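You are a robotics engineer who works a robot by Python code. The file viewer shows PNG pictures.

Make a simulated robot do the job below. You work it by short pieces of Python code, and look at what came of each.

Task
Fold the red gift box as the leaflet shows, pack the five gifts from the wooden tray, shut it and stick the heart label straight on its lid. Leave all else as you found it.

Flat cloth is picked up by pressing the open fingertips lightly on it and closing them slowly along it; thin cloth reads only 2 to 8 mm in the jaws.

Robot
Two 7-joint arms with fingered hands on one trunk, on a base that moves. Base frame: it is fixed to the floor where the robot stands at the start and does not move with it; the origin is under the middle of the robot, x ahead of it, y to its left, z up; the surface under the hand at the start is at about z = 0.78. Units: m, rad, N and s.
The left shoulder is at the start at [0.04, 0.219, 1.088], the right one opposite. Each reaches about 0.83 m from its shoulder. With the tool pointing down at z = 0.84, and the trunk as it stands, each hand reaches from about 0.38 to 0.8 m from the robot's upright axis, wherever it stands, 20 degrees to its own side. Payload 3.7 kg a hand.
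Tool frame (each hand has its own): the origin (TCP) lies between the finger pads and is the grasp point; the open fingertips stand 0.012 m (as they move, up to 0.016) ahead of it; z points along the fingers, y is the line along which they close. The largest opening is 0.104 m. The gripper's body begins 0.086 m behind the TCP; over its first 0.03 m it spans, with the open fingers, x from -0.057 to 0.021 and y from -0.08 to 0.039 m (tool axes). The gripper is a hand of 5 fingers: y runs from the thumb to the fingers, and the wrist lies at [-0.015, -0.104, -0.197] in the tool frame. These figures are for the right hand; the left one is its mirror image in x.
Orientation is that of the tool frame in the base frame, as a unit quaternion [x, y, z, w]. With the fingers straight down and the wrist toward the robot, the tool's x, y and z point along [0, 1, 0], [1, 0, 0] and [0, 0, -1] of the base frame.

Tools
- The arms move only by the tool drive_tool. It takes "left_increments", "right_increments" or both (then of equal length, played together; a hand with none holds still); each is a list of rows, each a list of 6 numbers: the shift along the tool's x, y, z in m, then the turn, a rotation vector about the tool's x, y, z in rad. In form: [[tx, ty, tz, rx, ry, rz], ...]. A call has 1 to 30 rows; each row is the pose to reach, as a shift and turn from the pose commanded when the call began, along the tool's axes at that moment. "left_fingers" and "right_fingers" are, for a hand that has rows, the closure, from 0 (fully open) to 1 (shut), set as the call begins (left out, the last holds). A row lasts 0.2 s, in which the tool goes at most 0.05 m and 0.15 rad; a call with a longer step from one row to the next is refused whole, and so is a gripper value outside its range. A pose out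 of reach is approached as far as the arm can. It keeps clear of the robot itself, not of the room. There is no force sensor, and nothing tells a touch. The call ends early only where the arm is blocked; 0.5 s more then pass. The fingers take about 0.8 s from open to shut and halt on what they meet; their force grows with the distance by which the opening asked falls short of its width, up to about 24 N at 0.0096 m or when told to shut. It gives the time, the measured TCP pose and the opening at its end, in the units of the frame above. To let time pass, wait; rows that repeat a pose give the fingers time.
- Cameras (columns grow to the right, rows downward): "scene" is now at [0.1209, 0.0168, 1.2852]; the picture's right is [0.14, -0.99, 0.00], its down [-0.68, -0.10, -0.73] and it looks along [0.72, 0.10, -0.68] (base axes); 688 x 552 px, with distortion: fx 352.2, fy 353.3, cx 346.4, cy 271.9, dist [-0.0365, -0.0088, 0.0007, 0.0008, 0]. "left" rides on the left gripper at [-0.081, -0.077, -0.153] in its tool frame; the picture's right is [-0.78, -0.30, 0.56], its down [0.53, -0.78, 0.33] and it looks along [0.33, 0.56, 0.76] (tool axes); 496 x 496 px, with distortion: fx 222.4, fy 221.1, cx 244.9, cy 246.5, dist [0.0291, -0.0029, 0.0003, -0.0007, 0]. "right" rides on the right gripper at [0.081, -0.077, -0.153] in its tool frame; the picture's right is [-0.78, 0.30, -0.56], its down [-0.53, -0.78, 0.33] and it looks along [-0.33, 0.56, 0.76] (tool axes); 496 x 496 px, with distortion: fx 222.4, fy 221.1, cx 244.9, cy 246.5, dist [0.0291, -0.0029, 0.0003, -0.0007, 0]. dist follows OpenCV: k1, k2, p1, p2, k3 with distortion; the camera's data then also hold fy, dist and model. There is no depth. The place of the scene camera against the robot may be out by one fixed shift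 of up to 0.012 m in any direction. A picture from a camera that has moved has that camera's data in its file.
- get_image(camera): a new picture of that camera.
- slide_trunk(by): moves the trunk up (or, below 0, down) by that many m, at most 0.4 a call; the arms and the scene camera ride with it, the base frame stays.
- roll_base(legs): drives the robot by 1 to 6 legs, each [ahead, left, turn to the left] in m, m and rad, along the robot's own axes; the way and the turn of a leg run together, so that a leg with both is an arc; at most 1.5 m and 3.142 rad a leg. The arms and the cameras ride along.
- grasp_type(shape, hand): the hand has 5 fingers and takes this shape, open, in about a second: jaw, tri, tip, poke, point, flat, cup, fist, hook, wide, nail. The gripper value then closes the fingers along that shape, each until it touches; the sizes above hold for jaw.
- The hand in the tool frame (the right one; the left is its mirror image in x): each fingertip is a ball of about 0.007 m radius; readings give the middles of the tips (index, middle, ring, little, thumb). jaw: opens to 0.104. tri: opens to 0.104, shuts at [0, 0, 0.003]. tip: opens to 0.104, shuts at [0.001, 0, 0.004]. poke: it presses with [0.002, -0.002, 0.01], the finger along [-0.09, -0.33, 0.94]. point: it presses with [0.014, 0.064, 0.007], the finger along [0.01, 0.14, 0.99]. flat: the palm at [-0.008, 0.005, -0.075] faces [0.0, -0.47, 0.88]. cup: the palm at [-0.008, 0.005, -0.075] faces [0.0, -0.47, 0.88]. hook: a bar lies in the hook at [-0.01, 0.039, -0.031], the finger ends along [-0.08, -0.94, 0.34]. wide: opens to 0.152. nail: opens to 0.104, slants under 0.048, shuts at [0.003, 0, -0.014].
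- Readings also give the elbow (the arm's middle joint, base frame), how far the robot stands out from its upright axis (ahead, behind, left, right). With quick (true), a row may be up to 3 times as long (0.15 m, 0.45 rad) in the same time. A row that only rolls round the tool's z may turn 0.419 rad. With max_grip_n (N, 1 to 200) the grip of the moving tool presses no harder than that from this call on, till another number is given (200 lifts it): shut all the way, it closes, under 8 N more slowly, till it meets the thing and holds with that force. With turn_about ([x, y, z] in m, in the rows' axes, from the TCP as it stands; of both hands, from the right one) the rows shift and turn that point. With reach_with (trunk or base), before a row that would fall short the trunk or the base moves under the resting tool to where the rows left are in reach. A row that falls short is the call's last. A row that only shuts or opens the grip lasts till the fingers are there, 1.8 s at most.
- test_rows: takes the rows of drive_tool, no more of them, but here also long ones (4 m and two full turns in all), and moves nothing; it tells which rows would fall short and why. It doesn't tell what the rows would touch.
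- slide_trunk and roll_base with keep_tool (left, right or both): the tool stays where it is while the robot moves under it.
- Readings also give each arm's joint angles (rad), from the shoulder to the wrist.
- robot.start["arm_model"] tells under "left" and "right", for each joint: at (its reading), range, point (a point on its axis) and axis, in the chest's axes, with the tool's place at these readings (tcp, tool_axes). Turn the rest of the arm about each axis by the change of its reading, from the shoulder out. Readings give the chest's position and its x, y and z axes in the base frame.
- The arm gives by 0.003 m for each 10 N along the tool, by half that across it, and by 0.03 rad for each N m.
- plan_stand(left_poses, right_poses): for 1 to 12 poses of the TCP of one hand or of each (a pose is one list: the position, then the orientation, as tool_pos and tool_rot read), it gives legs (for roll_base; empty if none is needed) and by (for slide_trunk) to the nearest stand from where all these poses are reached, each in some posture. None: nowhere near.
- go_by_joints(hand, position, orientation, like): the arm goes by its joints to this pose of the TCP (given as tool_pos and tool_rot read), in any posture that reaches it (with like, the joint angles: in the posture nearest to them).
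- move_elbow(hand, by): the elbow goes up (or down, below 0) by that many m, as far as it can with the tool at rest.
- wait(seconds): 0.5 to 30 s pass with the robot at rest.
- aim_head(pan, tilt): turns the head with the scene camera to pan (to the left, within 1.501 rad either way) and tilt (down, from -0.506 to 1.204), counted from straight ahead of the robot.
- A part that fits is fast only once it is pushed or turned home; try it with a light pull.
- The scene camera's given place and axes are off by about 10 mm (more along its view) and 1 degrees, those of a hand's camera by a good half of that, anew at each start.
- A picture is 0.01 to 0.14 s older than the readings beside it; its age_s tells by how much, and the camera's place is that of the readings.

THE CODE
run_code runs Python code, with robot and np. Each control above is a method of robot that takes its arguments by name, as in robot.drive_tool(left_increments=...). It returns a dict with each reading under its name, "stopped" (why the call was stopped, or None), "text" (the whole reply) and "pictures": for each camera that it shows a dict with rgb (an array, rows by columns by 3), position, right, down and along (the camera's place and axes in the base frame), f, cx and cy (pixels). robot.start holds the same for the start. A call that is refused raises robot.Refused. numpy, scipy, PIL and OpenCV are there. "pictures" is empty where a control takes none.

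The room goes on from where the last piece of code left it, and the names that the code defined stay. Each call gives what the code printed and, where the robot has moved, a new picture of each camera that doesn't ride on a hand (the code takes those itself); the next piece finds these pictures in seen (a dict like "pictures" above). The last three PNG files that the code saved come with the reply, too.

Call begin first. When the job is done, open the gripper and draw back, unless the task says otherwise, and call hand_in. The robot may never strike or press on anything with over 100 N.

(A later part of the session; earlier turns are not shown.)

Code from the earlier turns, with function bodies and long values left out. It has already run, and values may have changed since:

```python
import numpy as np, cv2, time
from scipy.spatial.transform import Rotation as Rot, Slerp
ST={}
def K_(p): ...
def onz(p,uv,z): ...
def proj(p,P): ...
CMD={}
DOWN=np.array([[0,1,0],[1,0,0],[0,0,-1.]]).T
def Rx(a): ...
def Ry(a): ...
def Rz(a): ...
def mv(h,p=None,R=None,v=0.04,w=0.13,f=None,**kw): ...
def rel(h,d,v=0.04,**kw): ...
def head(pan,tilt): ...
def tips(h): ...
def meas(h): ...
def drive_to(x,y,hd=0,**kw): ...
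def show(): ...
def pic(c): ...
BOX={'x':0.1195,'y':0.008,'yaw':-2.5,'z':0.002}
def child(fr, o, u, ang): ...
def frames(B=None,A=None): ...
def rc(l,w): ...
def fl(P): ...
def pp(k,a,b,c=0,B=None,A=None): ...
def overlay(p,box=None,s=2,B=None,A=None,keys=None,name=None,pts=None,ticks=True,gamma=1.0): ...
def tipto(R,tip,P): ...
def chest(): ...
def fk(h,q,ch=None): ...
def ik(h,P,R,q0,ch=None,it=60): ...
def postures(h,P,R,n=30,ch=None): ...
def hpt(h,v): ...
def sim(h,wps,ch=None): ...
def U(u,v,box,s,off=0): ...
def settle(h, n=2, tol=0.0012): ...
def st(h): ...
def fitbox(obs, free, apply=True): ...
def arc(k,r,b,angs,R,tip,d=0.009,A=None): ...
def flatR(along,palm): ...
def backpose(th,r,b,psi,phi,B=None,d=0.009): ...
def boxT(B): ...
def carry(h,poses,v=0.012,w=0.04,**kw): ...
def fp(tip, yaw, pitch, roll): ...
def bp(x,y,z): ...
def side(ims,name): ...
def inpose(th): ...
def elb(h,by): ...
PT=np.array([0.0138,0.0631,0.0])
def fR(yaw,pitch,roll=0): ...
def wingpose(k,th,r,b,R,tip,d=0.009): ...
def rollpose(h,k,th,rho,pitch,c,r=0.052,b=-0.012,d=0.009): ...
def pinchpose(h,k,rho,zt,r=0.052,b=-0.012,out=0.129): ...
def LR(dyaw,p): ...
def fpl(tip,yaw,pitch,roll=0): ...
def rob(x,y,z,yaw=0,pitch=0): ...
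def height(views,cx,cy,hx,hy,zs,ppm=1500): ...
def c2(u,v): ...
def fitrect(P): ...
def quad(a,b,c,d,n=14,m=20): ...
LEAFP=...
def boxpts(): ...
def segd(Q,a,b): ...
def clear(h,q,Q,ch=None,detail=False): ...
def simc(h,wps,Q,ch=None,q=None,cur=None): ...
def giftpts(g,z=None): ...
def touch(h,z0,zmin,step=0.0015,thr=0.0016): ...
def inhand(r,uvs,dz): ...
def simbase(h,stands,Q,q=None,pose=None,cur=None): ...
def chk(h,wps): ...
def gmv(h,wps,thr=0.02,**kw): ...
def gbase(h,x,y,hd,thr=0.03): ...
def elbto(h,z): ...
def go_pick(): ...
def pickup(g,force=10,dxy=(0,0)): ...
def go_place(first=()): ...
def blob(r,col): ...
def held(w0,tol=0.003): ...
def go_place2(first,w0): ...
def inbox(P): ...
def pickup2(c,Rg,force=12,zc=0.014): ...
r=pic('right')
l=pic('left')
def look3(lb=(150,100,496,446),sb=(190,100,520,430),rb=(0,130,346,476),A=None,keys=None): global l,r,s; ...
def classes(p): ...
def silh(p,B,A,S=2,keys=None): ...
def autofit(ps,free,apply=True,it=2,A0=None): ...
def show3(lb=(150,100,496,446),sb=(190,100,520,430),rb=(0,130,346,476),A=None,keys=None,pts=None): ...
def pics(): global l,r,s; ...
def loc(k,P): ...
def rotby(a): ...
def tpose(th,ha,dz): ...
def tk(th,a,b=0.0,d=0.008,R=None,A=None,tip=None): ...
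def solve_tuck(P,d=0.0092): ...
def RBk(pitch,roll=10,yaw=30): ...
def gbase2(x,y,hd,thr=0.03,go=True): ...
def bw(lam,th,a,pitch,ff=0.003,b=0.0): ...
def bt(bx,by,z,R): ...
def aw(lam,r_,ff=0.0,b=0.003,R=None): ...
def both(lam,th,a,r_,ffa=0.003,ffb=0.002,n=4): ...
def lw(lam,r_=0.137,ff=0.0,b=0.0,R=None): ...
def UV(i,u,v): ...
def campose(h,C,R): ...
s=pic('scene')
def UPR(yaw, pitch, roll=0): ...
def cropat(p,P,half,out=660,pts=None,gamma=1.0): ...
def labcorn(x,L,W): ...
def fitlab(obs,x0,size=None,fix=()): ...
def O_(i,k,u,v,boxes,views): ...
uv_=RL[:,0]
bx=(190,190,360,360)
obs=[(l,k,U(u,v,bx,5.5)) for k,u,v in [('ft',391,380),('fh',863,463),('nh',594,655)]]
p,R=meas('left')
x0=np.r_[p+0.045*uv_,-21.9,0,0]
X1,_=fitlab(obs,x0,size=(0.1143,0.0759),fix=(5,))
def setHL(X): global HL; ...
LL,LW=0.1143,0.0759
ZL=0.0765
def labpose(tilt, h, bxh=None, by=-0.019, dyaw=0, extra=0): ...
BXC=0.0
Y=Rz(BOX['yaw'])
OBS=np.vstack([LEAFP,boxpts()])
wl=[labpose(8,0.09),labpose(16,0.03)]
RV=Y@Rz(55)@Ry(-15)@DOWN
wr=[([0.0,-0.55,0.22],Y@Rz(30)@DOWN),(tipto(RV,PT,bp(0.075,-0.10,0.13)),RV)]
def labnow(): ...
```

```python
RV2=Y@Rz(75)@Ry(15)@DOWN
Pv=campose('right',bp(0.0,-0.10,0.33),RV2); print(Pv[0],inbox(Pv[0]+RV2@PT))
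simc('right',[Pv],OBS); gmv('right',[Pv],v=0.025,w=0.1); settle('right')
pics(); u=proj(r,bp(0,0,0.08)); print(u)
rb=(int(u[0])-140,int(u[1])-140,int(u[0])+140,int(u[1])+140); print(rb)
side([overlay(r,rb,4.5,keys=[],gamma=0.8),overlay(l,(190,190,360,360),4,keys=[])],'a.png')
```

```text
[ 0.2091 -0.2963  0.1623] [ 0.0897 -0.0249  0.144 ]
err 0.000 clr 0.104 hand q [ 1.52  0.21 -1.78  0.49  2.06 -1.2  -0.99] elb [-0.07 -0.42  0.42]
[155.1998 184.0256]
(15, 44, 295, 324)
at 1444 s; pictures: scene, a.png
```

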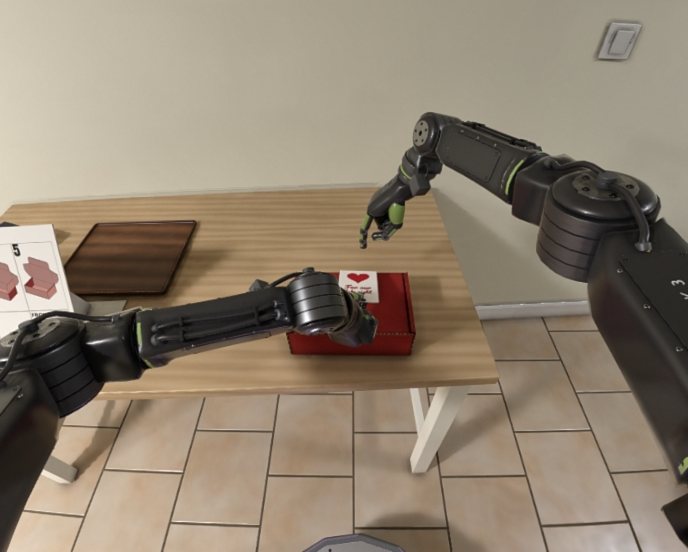

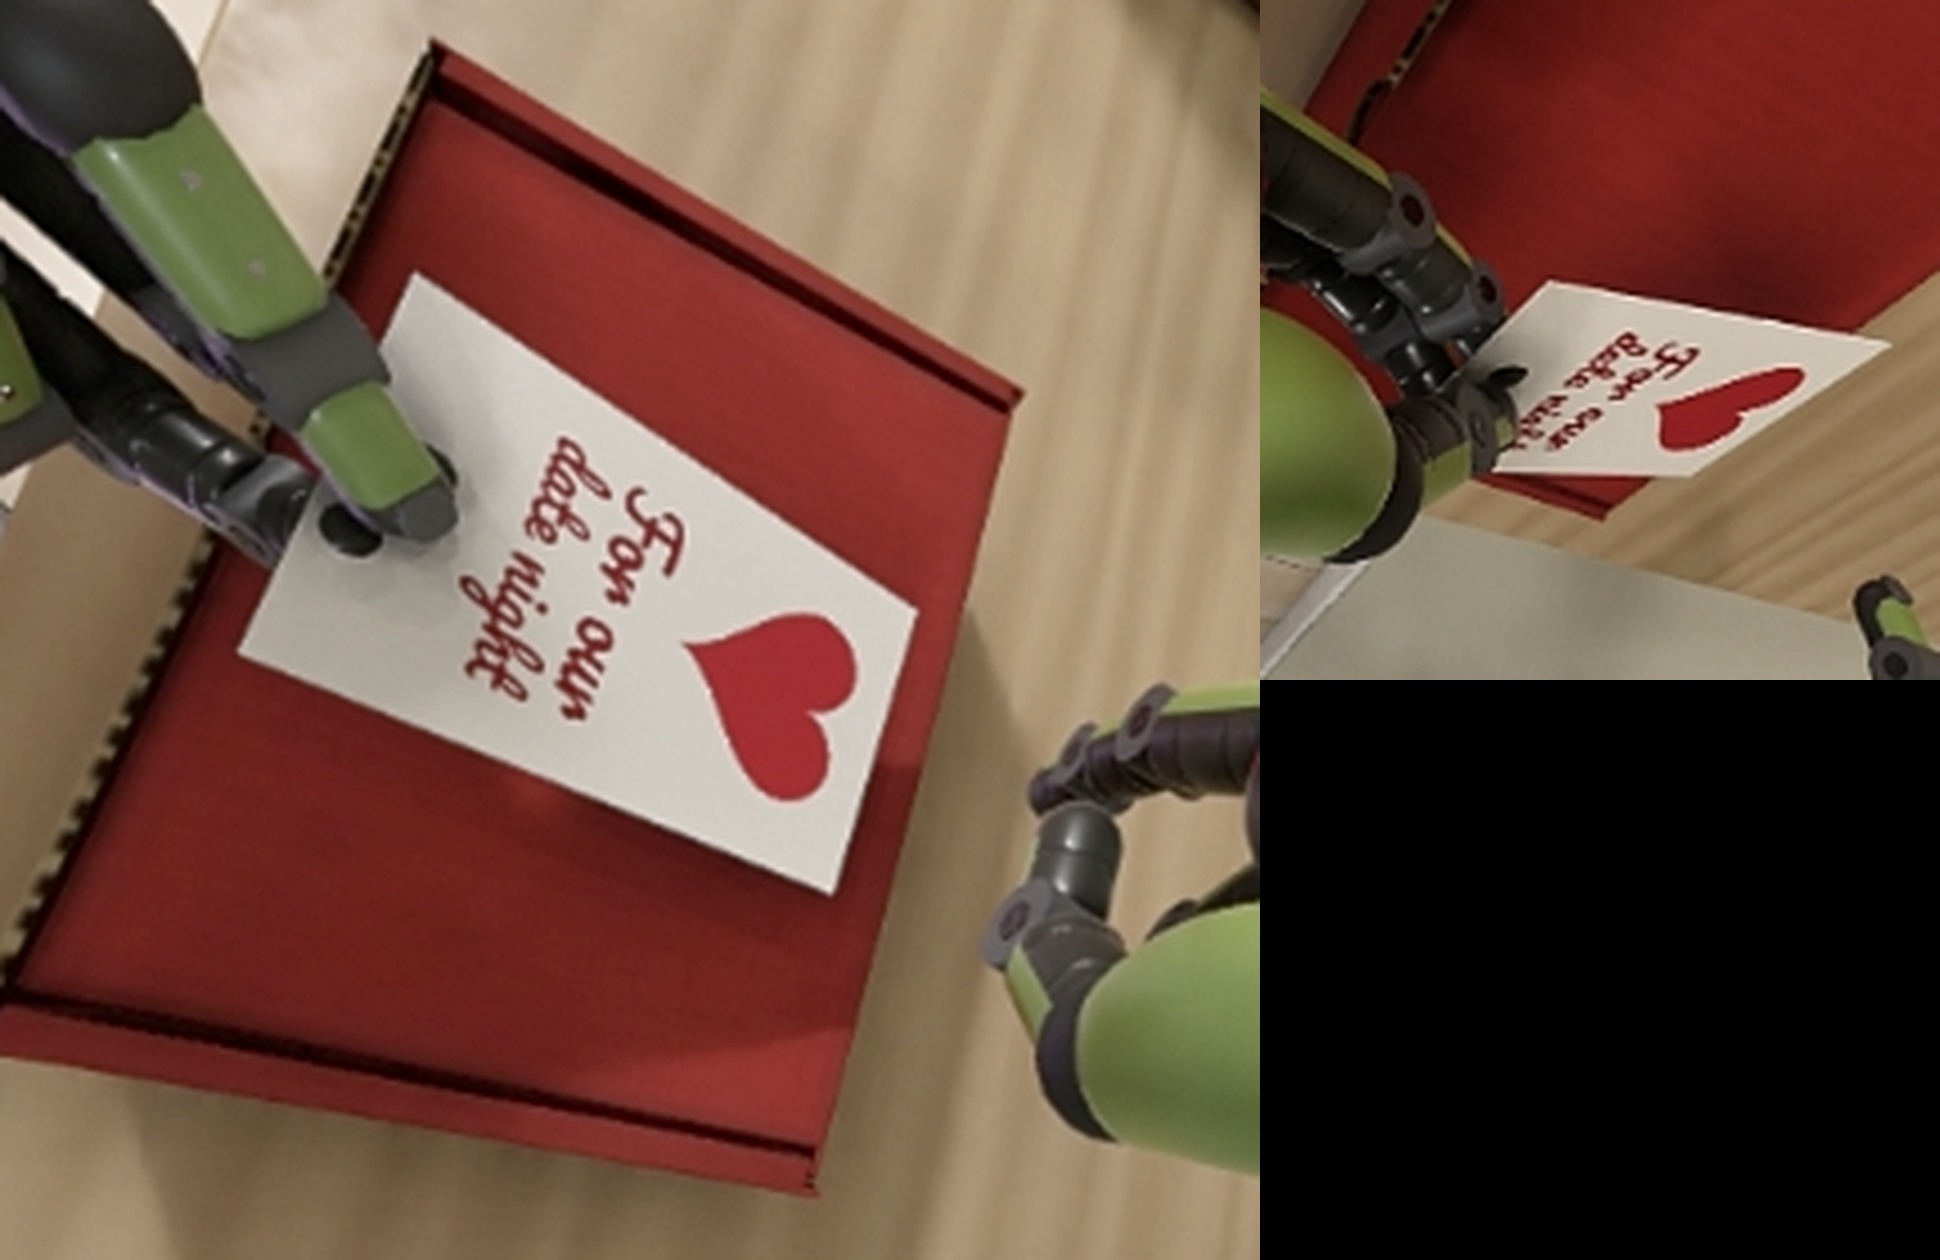

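```python
bx=(190,190,360,360)
obs=[(r,k,U(u,v,rb,4.5)) for k,u,v in [('ft',415,270),('nt',238,654),('fh',918,610),('nh',832,896)]]
p,R=meas('left'); C=p+R@HL[0]; x0=np.r_[C,BOX['yaw'],16,0]; print('pred',x0,inbox(C))
Xa,_=fitlab(obs,x0,size=(LL,LW)); print(inbox(Xa[:3]))
obs2=obs+[(l,k,U(u,v,bx,4,1260)) for k,u,v in [('ft',1551,280),('fh',1891,345),('nh',1692,477)]]
Xb,_=fitlab(obs2,x0,size=(LL,LW)); print(inbox(Xb[:3]))
for z in (0.076,0.078):
    print(z,'rim',inbox(onz(r,[U(u,v,rb,4.5) for u,v in [(432,38),(1026,392),(819,1196),(0,1055)]],z)))
print('lid',inbox(onz(r,[U(u,v,rb,4.5) for u,v in [(432,98),(1008,414),(815,1144),(18,988)]],np.array([0.0735,0.0775,0.0775,0.0735]))))
print(BOX)
```

```text
pred [ 0.1302 -0.2215  0.1205 -4.5681 16.      0.    ] [ 0.0027 -0.0191  0.1185]
label [ 0.1324 -0.2165  0.1202 -4.9004 16.9314  2.3831] [0.1143 0.0759] rms 0.21 0.4
[ 0.0045 -0.014   0.1182]
label [ 0.1314 -0.2182  0.1208 -5.1213 16.8637 -0.0866] [0.1143 0.0759] rms 1.98 3.9
[ 0.0036 -0.0157  0.1188]
0.076 rim [[-0.0812  0.1241  0.074 ]
 [ 0.0814  0.1245  0.074 ]
 [ 0.0819 -0.1217  0.074 ]
 [-0.0741 -0.1226  0.074 ]]
0.078 rim [[-0.0806  0.1223  0.076 ]
 [ 0.0808  0.1227  0.076 ]
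 [ 0.0813 -0.1215  0.076 ]
 [-0.0735 -0.1224  0.076 ]]
lid [[-0.0776  0.1113  0.0715]
 [ 0.0772  0.1128  0.0755]
 [ 0.077  -0.1095  0.0755]
 [-0.0768 -0.1104  0.0715]]
{'x': 0.12905193637903553, 'y': -0.20224424602494606, 'yaw': -4.5680880623880205, 'z': 0.002}
at 1444 s; pictures: none, as the robot has not moved
```

```python
setHL((Xa+Xb)/2); BOX['yaw']=-4.3; ZL=0.080
BYT=-0.018
P,R=labpose(16,0.006,by=BYT); mv('left',P,R,v=0.006,w=0.05); settle('left',tol=0.0008)
def labcorners(p,guess,thr=None):
    # sub-pixel corners of the white label: fit lines to its four edges near the projected guess
    g=cv2.GaussianBlur(p['rgb'][...,1].astype(np.float32),(0,0),0.5); uvs=proj(p,guess); cen=uvs.mean(0); lines=[]
    for i in range(4):
        a,b=uvs[i],uvs[(i+1)%4]; t=(b-a)/np.linalg.norm(b-a); n=np.array([-t[1],t[0]]); n*=np.sign((a-cen)@n); pts=[]
        for f in np.linspace(0.04,0.96,50):
            q=a+(b-a)*f; ds=np.arange(-9,9.01,0.25); xy=(q[None]+ds[:,None]*n[None]).astype(np.float32)
            v=cv2.remap(g,xy[None,:,0],xy[None,:,1],cv2.INTER_LINEAR)[0]; hi_,lo_=np.percentile(v[:20],80),np.median(v[-12:])
            if hi_<110 or hi_-lo_<60: continue
            k=np.nonzero(v>(hi_+lo_)/2)[0]
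            if len(k)==0 or k[-1]>=len(ds)-2: continue
            k=k[-1]; d=ds[k]+0.25*(v[k]-(hi_+lo_)/2)/(v[k]-v[k+1]+1e-6); pts.append(q+d*n)
        pts=np.array(pts); un=cv2.undistortPoints(pts.reshape(-1,1,2),K_(p),np.array(p['dist'],float),P=K_(p)).reshape(-1,2)
        vx,vy,x0_,y0_=cv2.fitLine(un.astype(np.float32),cv2.DIST_WELSCH,0.5,0.001,0.001).ravel(); lines.append(np.cross([x0_,y0_,1],[x0_+vx,y0_+vy,1]))
    out=[]
    for i in range(4):
        h=np.cross(lines[i-1],lines[i]); x=np.linalg.inv(K_(p))@(h/h[2]); out.append(cv2.projectPoints(x[None],np.zeros(3),np.zeros(3),K_(p),np.array(p['dist'],float))[0].ravel())
    return np.array(out)
def measlab(guess=None,fix=(),x0=None):
    G=labnow() if guess is None else guess
    uv=labcorners(r,G); obs=[(r,k,u) for k,u in zip(('nt','ft','fh','nh'),uv)]
    X,_=fitlab(obs,np.r_[G.mean(0),BOX['yaw'],12,0] if x0 is None else x0,size=(LL,LW),fix=fix); C=labcorn(X,LL,LW)
    print('corners in box frame',{k:(inbox(v)+[0,0,0.002]).round(4).tolist() for k,v in C.items()},'dyaw',round(X[3]-BOX['yaw'],2)); return X,np.array(list(C.values()))
pics(); X,Cn=measlab()
side([overlay(r,rb,3.5,keys=[],gamma=0.8,pts=Cn),overlay(l,(170,130,430,390),3.7,keys=[],gamma=0.7)],'a.png')
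```

```text
(array([-0.0186, -0.0032,  0.0477]), array([[-0.3494, -0.9368,  0.0171],
       [-0.0537,  0.0018, -0.9986],
       [ 0.9354, -0.3498, -0.051 ]]))
left at [ 0.0792 -0.2186  0.1127] err mm [-1.3 -1.2 -0.8] rot err deg [ 0.1  0.3 -0. ] w 0.0002
label [ 0.1312 -0.2177  0.1008 -3.3008 15.6808  1.4943] [0.1143 0.0759] rms 0.18 0.3
corners in box frame {'nt': [-0.0513, -0.0542, 0.1153], 'ft': [-0.0521, 0.0217, 0.1172], 'fh': [0.0579, 0.0236, 0.0863], 'nh': [0.0587, -0.0523, 0.0844]} dyaw 1.0
at 1447 s; pictures: scene, a.png
```

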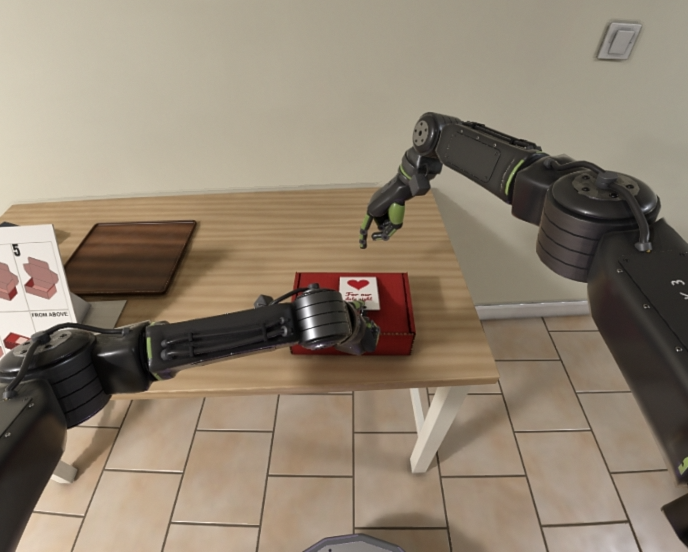

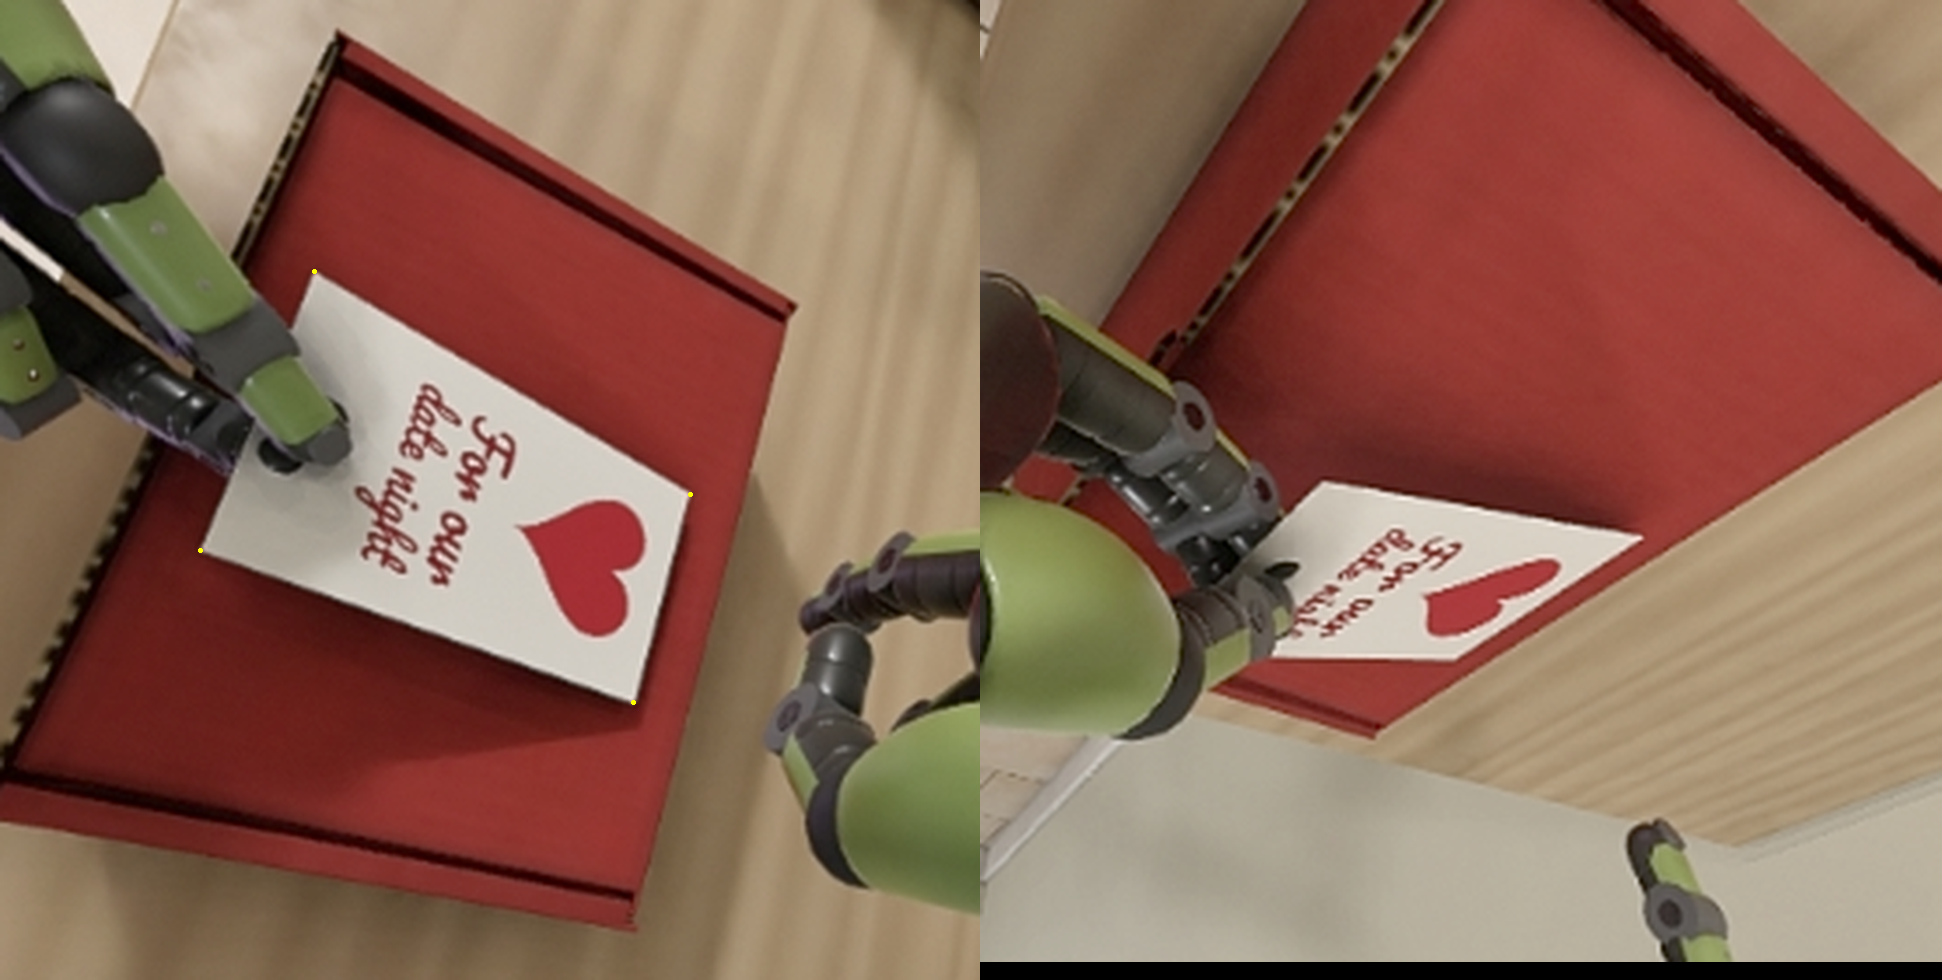

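```python
setHL(X)
P,R=labpose(14,0.003,by=BYT); mv('left',P,R,v=0.003,w=0.03); settle('left',tol=0.0008)
for i in range(2):
    pics(); X,Cn=measlab()
```

```text
(array([-0.021 , -0.0039,  0.0476]), array([[-0.3561, -0.9336,  0.0398],
       [-0.0604, -0.0195, -0.998 ],
       [ 0.9325, -0.3578, -0.0495]]))
left at [ 0.0775 -0.2201  0.1086] err mm [-1.1 -1.   1.9] rot err deg [-0.2 -0.2  0.4] w 0.0002
label [ 0.1286 -0.2211  0.0963 -4.3375 14.2013 -3.987 ] [0.1143 0.0759] rms 0.18 0.3
corners in box frame {'nt': [-0.0539, -0.0567, 0.1129], 'ft': [-0.0551, 0.0191, 0.1078], 'fh': [0.0557, 0.019, 0.0798], 'nh': [0.057, -0.0567, 0.0849]} dyaw -0.04
label [ 0.1286 -0.2211  0.0964 -4.3413 14.2097 -3.9998] [0.1143 0.0759] rms 0.18 0.3
corners in box frame {'nt': [-0.0538, -0.0567, 0.1129], 'ft': [-0.0551, 0.0191, 0.1078], 'fh': [0.0557, 0.019, 0.0798], 'nh': [0.057, -0.0567, 0.0849]} dyaw -0.04
at 1449 s; pictures: scene
```

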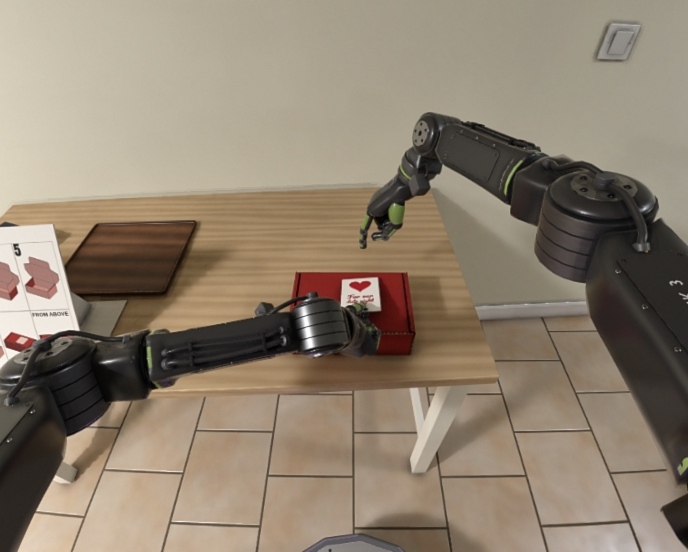

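```python
p,R=meas('left'); n_h=np.array([0.004,-0.9985,-0.055]); nW=R@n_h; nb=Rz(-BOX['yaw'])@nW
roll=np.degrees(-np.arcsin(nb[1])); print('roll by grasp',roll,'pitch',np.degrees(np.arctan2(nb[0],nb[2])))
X,Cn=measlab(fix=(5,),x0=np.r_[X[:5],roll]); setHL(X)
P,R=labpose(14,0.003,by=BYT); mv('left',P,R,v=0.003,w=0.03); settle('left',tol=0.0008)
pics(); X,Cn=measlab(fix=(5,),x0=np.r_[X[:5],0]); measlab()
side([overlay(r,(120,130,240,270),7,keys=[],gamma=0.7),overlay(l,(220,220,370,340),7,keys=[],gamma=0.7)],'a.png')
```

```text
roll by grasp -2.2151741764737816 pitch 14.532296771780649
label [ 0.1284 -0.2208  0.0954 -4.3312 13.79   -2.2152] [0.1143 0.0759] rms 0.39 0.7
corners in box frame {'nt': [-0.0544, -0.0565, 0.1105], 'ft': [-0.0551, 0.0194, 0.1076], 'fh': [0.056, 0.0193, 0.0804], 'nh': [0.0566, -0.0565, 0.0832]} dyaw -0.03
(array([-0.0202, -0.0032,  0.0469]), array([[-0.3511, -0.9363,  0.0087],
       [-0.0658,  0.0154, -0.9977],
       [ 0.934 , -0.3508, -0.067 ]]))
left at [ 0.0798 -0.2205  0.1075] err mm [ 0.  -1.5  0.2] rot err deg [0.2 0.3 0.3] w 0.0002
label [ 0.1299 -0.219   0.0949 -3.4269 14.4374  0.    ] [0.1143 0.0759] rms 0.44 0.8
corners in box frame {'nt': [-0.0526, -0.0554, 0.1092], 'ft': [-0.0538, 0.0205, 0.1092], 'fh': [0.0569, 0.0221, 0.0807], 'nh': [0.058, -0.0537, 0.0807]} dyaw 0.87
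label [ 0.1301 -0.2194  0.0961 -3.4559 14.9557 -2.2965] [0.1143 0.0759] rms 0.14 0.2
corners in box frame {'nt': [-0.052, -0.0557, 0.1123], 'ft': [-0.0539, 0.0201, 0.1094], 'fh': [0.0565, 0.0217, 0.0799], 'nh': [0.0584, -0.0541, 0.0828]} dyaw 0.84
at 1450 s; pictures: scene, a.png
```

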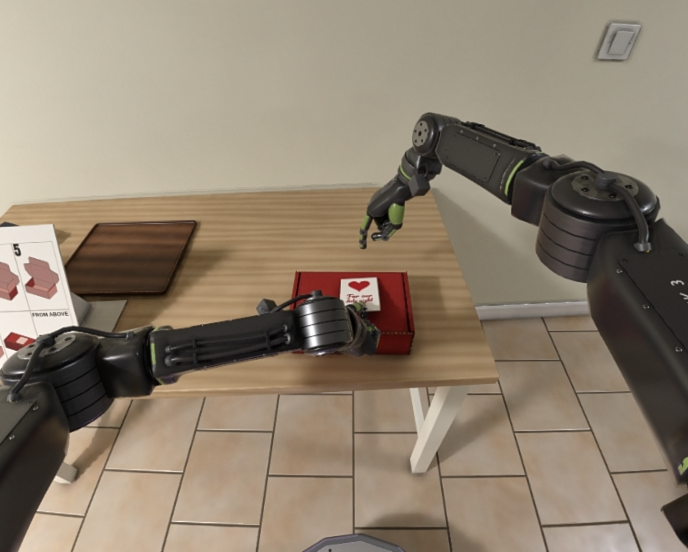

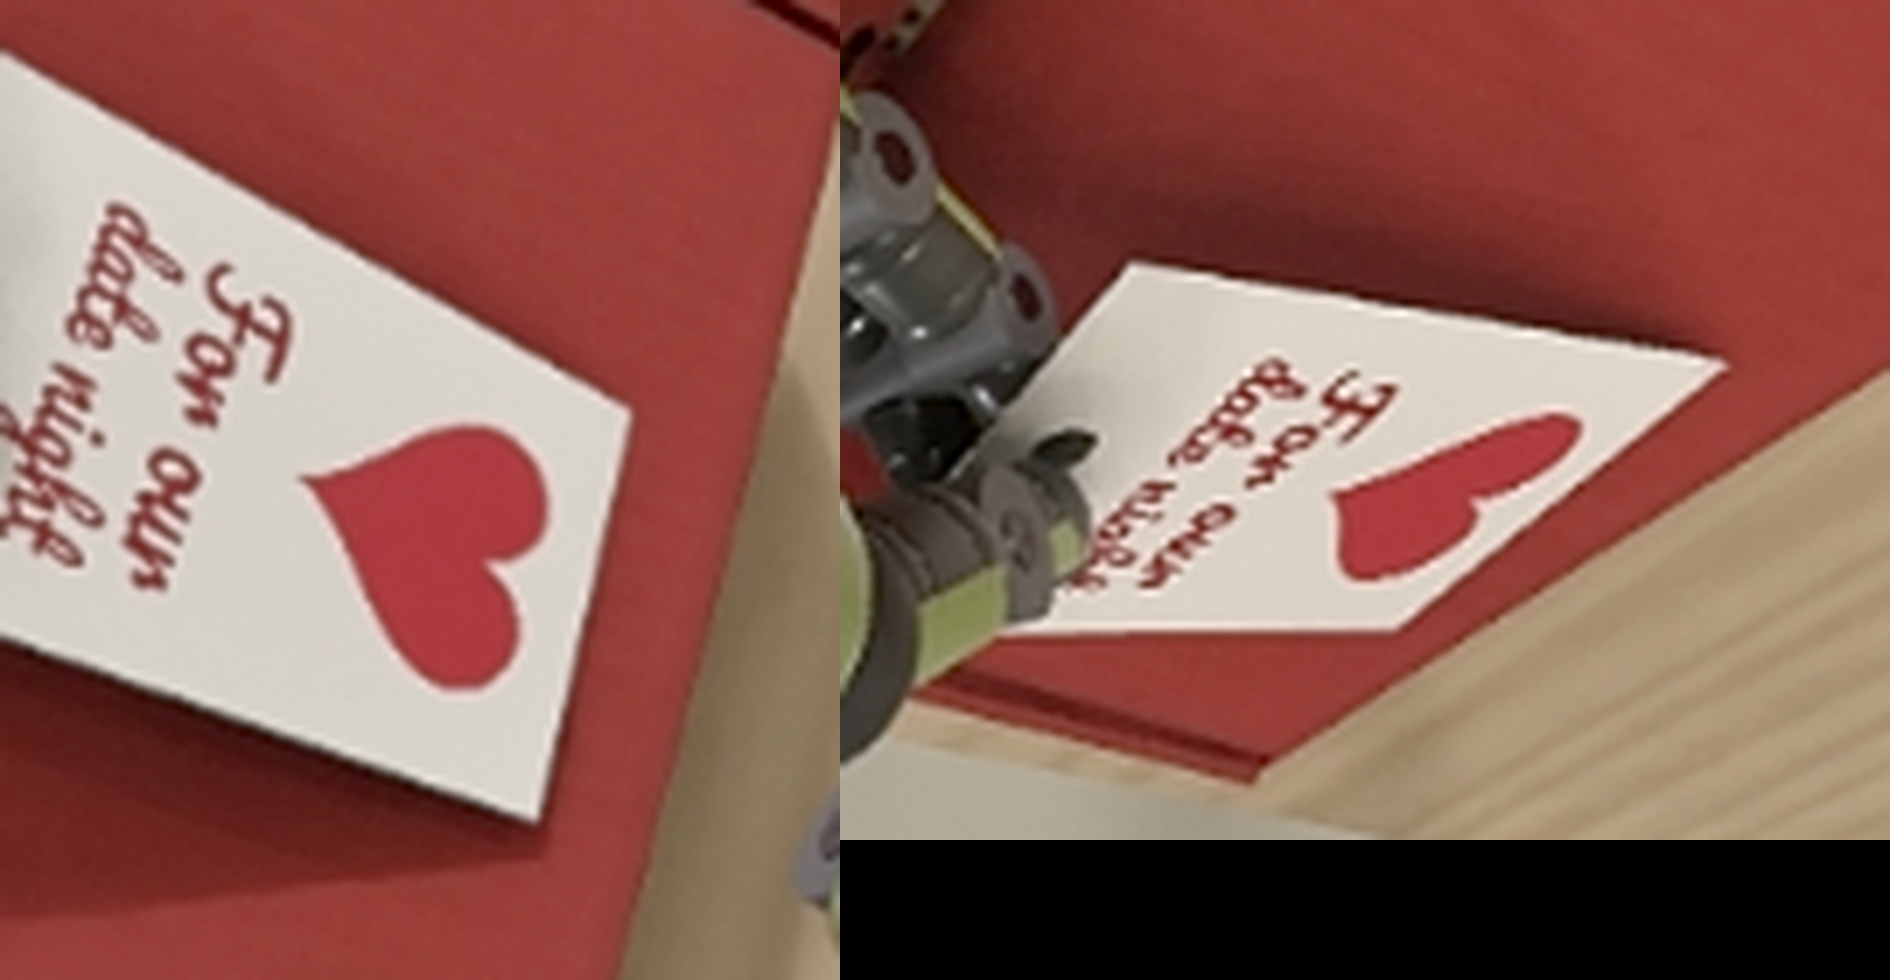

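```python
import inspect
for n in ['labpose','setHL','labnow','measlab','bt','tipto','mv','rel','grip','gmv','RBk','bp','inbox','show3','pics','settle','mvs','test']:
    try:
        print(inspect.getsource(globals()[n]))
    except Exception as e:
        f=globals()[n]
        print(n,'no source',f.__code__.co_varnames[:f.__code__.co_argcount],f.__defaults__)
pics()
show()
print(HL,PT,BOX,BYT)
```

```text
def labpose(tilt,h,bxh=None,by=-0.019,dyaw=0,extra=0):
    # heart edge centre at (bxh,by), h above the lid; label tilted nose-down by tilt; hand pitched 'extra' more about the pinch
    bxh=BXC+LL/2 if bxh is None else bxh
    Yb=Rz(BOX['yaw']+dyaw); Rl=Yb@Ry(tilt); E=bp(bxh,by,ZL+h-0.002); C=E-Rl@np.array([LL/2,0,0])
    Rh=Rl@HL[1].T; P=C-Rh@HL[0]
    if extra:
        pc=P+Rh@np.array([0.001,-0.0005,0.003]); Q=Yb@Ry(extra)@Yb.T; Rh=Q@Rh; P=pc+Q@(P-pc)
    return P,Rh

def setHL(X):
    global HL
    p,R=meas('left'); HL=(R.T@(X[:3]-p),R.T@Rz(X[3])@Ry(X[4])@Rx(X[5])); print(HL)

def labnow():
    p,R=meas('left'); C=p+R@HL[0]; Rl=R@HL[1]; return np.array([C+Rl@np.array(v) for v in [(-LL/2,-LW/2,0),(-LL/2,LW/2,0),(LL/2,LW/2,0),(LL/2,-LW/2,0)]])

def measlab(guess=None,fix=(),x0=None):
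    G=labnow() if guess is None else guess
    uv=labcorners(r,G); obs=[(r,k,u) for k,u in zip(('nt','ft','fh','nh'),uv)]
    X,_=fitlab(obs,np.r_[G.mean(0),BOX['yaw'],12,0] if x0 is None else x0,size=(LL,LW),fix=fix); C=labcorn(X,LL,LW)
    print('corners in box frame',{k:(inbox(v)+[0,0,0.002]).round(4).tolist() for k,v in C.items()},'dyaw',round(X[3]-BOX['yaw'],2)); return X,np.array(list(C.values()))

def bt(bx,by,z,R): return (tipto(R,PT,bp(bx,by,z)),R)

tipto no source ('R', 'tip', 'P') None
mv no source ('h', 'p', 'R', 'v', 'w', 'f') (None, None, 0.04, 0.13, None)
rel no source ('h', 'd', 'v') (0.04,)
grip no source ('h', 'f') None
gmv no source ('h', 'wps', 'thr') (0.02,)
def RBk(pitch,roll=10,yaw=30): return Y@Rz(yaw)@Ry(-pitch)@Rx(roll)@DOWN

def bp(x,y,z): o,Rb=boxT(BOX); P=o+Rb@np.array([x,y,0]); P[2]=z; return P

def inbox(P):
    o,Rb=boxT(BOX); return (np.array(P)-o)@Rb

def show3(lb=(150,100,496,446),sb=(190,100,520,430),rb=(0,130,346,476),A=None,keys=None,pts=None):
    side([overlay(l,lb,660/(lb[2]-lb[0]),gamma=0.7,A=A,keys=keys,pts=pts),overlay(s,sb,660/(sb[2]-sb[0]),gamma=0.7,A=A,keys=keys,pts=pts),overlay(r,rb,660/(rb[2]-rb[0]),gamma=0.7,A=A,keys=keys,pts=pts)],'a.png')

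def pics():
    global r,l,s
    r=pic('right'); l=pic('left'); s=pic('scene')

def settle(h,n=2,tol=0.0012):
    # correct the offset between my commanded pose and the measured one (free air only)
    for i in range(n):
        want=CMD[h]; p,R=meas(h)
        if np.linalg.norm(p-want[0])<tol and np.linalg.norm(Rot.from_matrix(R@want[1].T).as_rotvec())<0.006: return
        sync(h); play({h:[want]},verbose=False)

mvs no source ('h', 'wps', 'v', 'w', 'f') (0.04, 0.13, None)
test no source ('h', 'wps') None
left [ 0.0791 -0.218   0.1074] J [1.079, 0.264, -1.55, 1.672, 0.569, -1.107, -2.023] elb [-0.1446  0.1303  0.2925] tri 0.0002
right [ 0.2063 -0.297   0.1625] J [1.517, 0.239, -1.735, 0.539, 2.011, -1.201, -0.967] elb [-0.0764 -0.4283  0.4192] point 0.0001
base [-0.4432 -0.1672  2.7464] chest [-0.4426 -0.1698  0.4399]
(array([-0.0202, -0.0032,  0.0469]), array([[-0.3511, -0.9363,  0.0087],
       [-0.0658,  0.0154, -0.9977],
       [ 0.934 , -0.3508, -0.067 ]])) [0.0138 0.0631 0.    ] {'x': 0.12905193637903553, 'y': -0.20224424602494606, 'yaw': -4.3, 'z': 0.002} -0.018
at 1450 s; pictures: none, as the robot has not moved
```

```python
show3(rb=(15,44,295,324))
X,C=measlab()
print(X, labnow().round(4), [inbox(v).round(4) for v in labnow()])
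print(CMD['left'], meas('left'))
```

```text
label [ 0.1301 -0.2194  0.0961 -3.4578 14.9845 -2.3177] [0.1143 0.0759] rms 0.14 0.2
corners in box frame {'nt': [-0.052, -0.0557, 0.1124], 'ft': [-0.0539, 0.0201, 0.1094], 'fh': [0.0565, 0.0217, 0.0798], 'nh': [0.0584, -0.0541, 0.0828]} dyaw 0.84
[ 0.1301 -0.2194  0.0961 -3.4578 14.9845 -2.3177] [[ 0.0706 -0.253   0.1086]
 [ 0.0762 -0.1773  0.1089]
 [ 0.1871 -0.1854  0.0821]
 [ 0.1815 -0.2611  0.0818]] [array([-0.0544, -0.055 ,  0.1066]), array([-0.0545,  0.0209,  0.1069]), array([0.0566, 0.0211, 0.0801]), array([ 0.0567, -0.0548,  0.0798])]
(array([ 0.0798, -0.219 ,  0.1073]), array([[-0.4078, -0.3032,  0.8613],
       [-0.9083,  0.0383, -0.4166],
       [ 0.0933, -0.9522, -0.291 ]])) (array([ 0.0791, -0.218 ,  0.1074]), array([[-0.4073, -0.2954,  0.8642],
       [-0.9091,  0.0407, -0.4146],
       [ 0.0873, -0.9545, -0.2851]]))
at 1450 s; pictures: a.png
```

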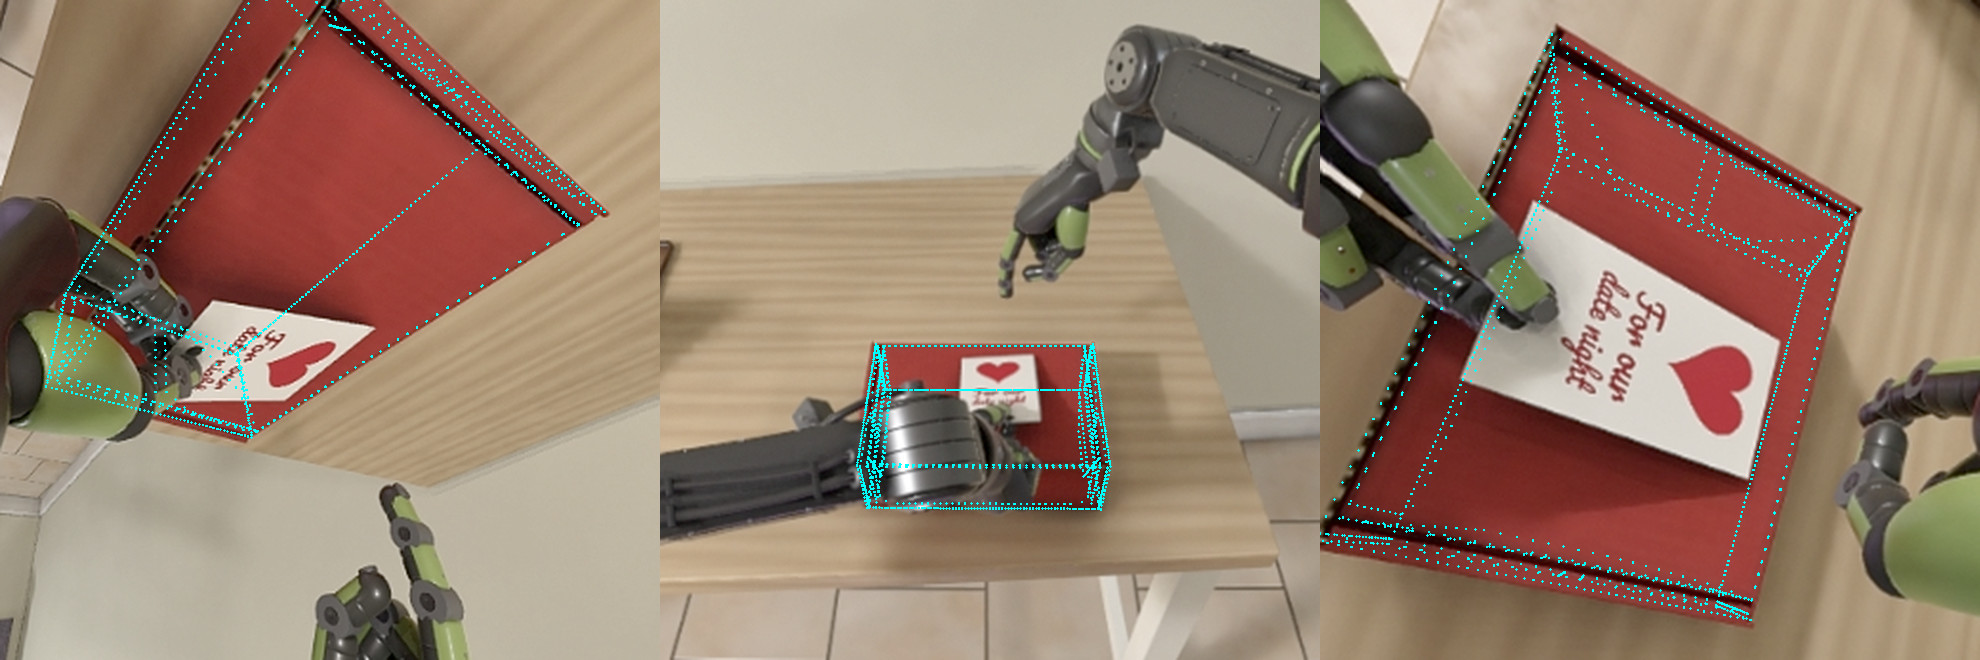

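```python
X2=X.copy(); X2[4]=14.5; X2[5]=-1.3
setHL(X2)
P,R=labpose(14,0.003,by=BYT); print(P-meas('left')[0], np.degrees(Rot.from_matrix(R@meas('left')[1].T).as_rotvec()))
mv('left',P,R,v=0.004,w=0.03); settle('left',tol=0.0008)
pics(); X,C=measlab(); show3(rb=(15,44,295,324))
```

```text
(array([-0.0205, -0.0043,  0.0478]), array([[-0.3624, -0.9317, -0.0247],
       [-0.0488,  0.0455, -0.9978],
       [ 0.9307, -0.3604, -0.062 ]]))
[-0.0007 -0.0002 -0.0018] [ 1.2233 -0.5841 -1.1621]
left at [ 0.0802 -0.2165  0.1072] err mm [1.8 1.7 1.6] rot err deg [ 0.4 -0.2  0.1] w 0.0002
label [ 0.1302 -0.2205  0.0961 -5.4033 12.468  -7.6617] [0.1143 0.0759] rms 0.13 0.2
corners in box frame {'nt': [-0.0529, -0.0547, 0.1134], 'ft': [-0.0536, 0.0206, 0.1035], 'fh': [0.0579, 0.0184, 0.0788], 'nh': [0.0587, -0.0568, 0.0887]} dyaw -1.1
at 1452 s; pictures: scene, a.png
```

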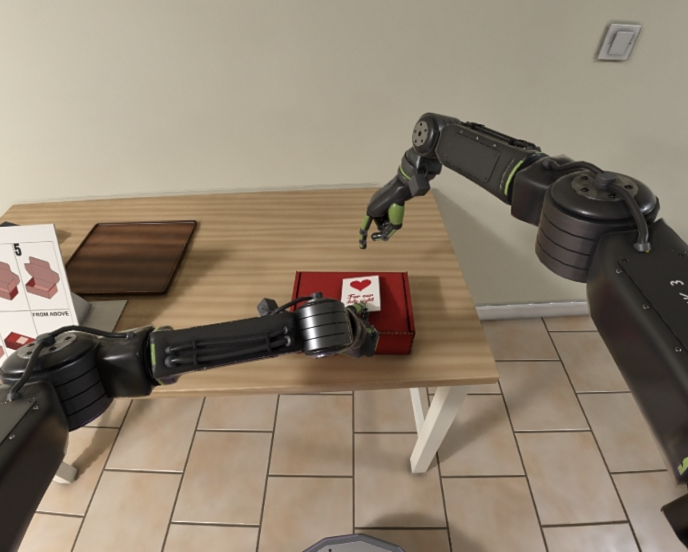

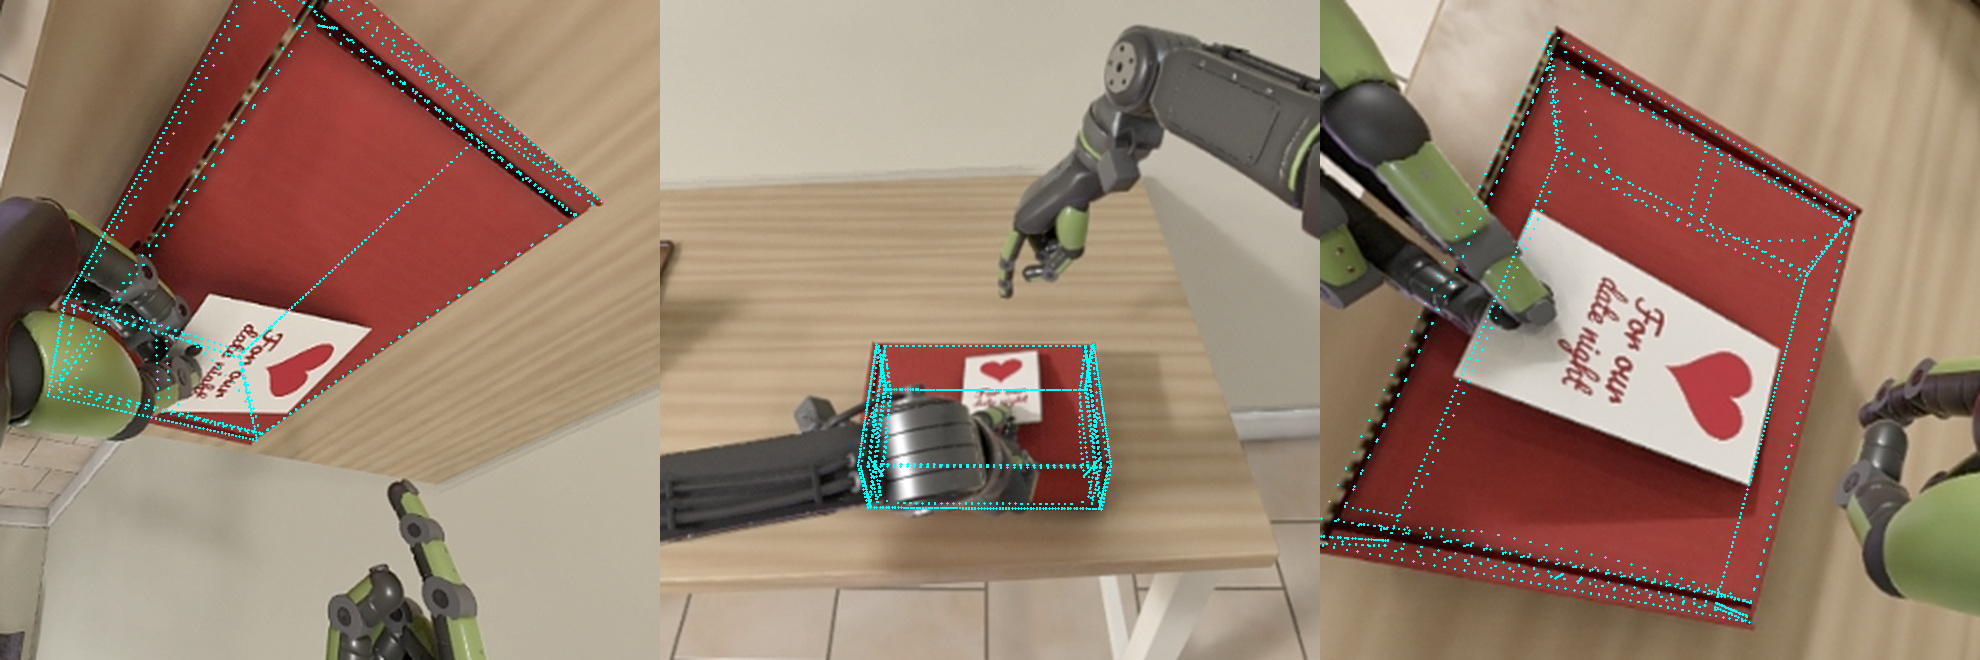

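```python
from PIL import Image
def crop(p,b,sc,g=0.6):
    im=(255*(p['rgb']/255.)**g).astype(np.uint8)
    return Image.fromarray(im).crop(b).resize((int((b[2]-b[0])*sc),int((b[3]-b[1])*sc)),Image.LANCZOS)
print(type(r), r.keys() if isinstance(r,dict) else None)
side([crop(l,(140,210,360,360),4.2),crop(r,(0,90,230,280),3.3),crop(s,(300,260,420,370),5.7)],'a.png')
print(tips('left'))
print([inbox(v).round(4) for v in tips('left')] if not isinstance(tips('left'),dict) else {k:inbox(v).round(4) for k,v in tips('left').items()})
```

```text
<class 'dict'> dict_keys(['position', 'right', 'down', 'along', 'f', 'cx', 'cy', 'fy', 'dist', 'model', 'age_s', 'rgb', 'cam'])
scaled 0.8407266582171525
[[ 0.0838 -0.2132  0.1021]
 [ 0.077  -0.2272  0.106 ]
 [ 0.0143 -0.2135  0.1305]
 [ 0.0045 -0.2216  0.134 ]
 [ 0.0833 -0.2196  0.1131]]
[array([-0.0443, -0.0143,  0.1001]), array([-0.05  , -0.0288,  0.104 ]), array([-0.1136, -0.0198,  0.1285]), array([-0.1228, -0.0287,  0.132 ]), array([-0.0444, -0.0208,  0.1111])]
at 1452 s; pictures: a.png
```

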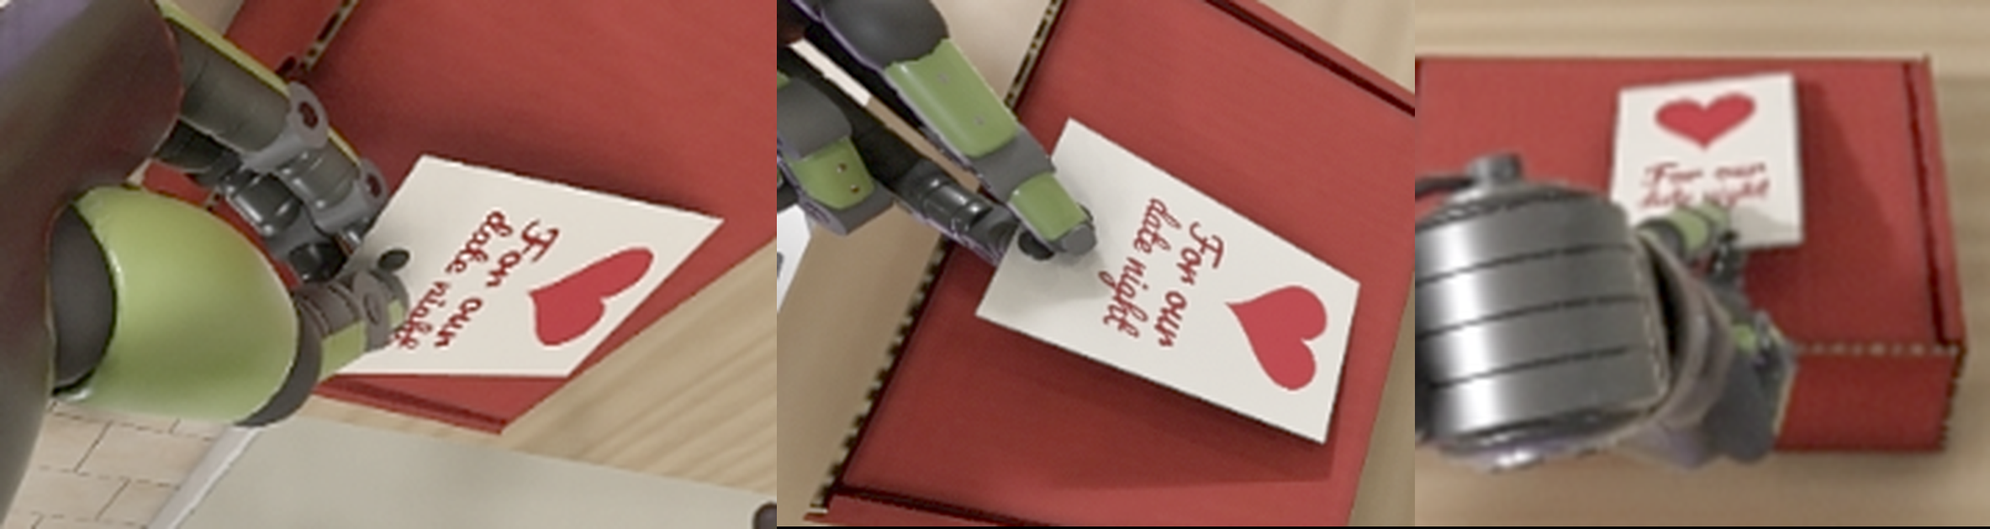

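```python
def tloc(h='left'):
    p,R=meas(h); return ((tips(h)-p)@R).round(4)
print(tloc())
P,R=labpose(14,0.006,by=BYT)
mv('left',P,R,v=0.002,w=0.03); robot.wait(seconds=0.6)
pics(); X,C=measlab(); print(tloc())
side([crop(l,(140,210,360,360),4.2),crop(r,(0,90,230,280),3.3),crop(s,(300,260,420,370),5.7)],'a.png')
```

```text
[[-0.0067  0.0037  0.0031]
 [ 0.0091  0.0009  0.0022]
 [ 0.025  -0.0041 -0.0645]
 [ 0.0368 -0.0052 -0.0704]
 [ 0.     -0.0072  0.0023]]
left at [ 0.0791 -0.2186  0.1065] err mm [ 0.7 -0.5 -2.1] rot err deg [-0.  -0.3 -0.1] w 0.0002
label [ 0.1296 -0.2214  0.0958 -5.0497 12.6707 -6.8489] [0.1143 0.0759] rms 0.15 0.2
corners in box frame {'nt': [-0.0533, -0.056, 0.1127], 'ft': [-0.0543, 0.0194, 0.1039], 'fh': [0.0572, 0.0179, 0.0788], 'nh': [0.0582, -0.0575, 0.0876]} dyaw -0.75
[[-0.0064  0.0054  0.0027]
 [ 0.0091  0.0026  0.0018]
 [ 0.025  -0.0041 -0.0645]
 [ 0.0368 -0.0052 -0.0704]
 [-0.     -0.0072  0.0023]]
scaled 0.8407266582171525
at 1453 s; pictures: scene, a.png
```

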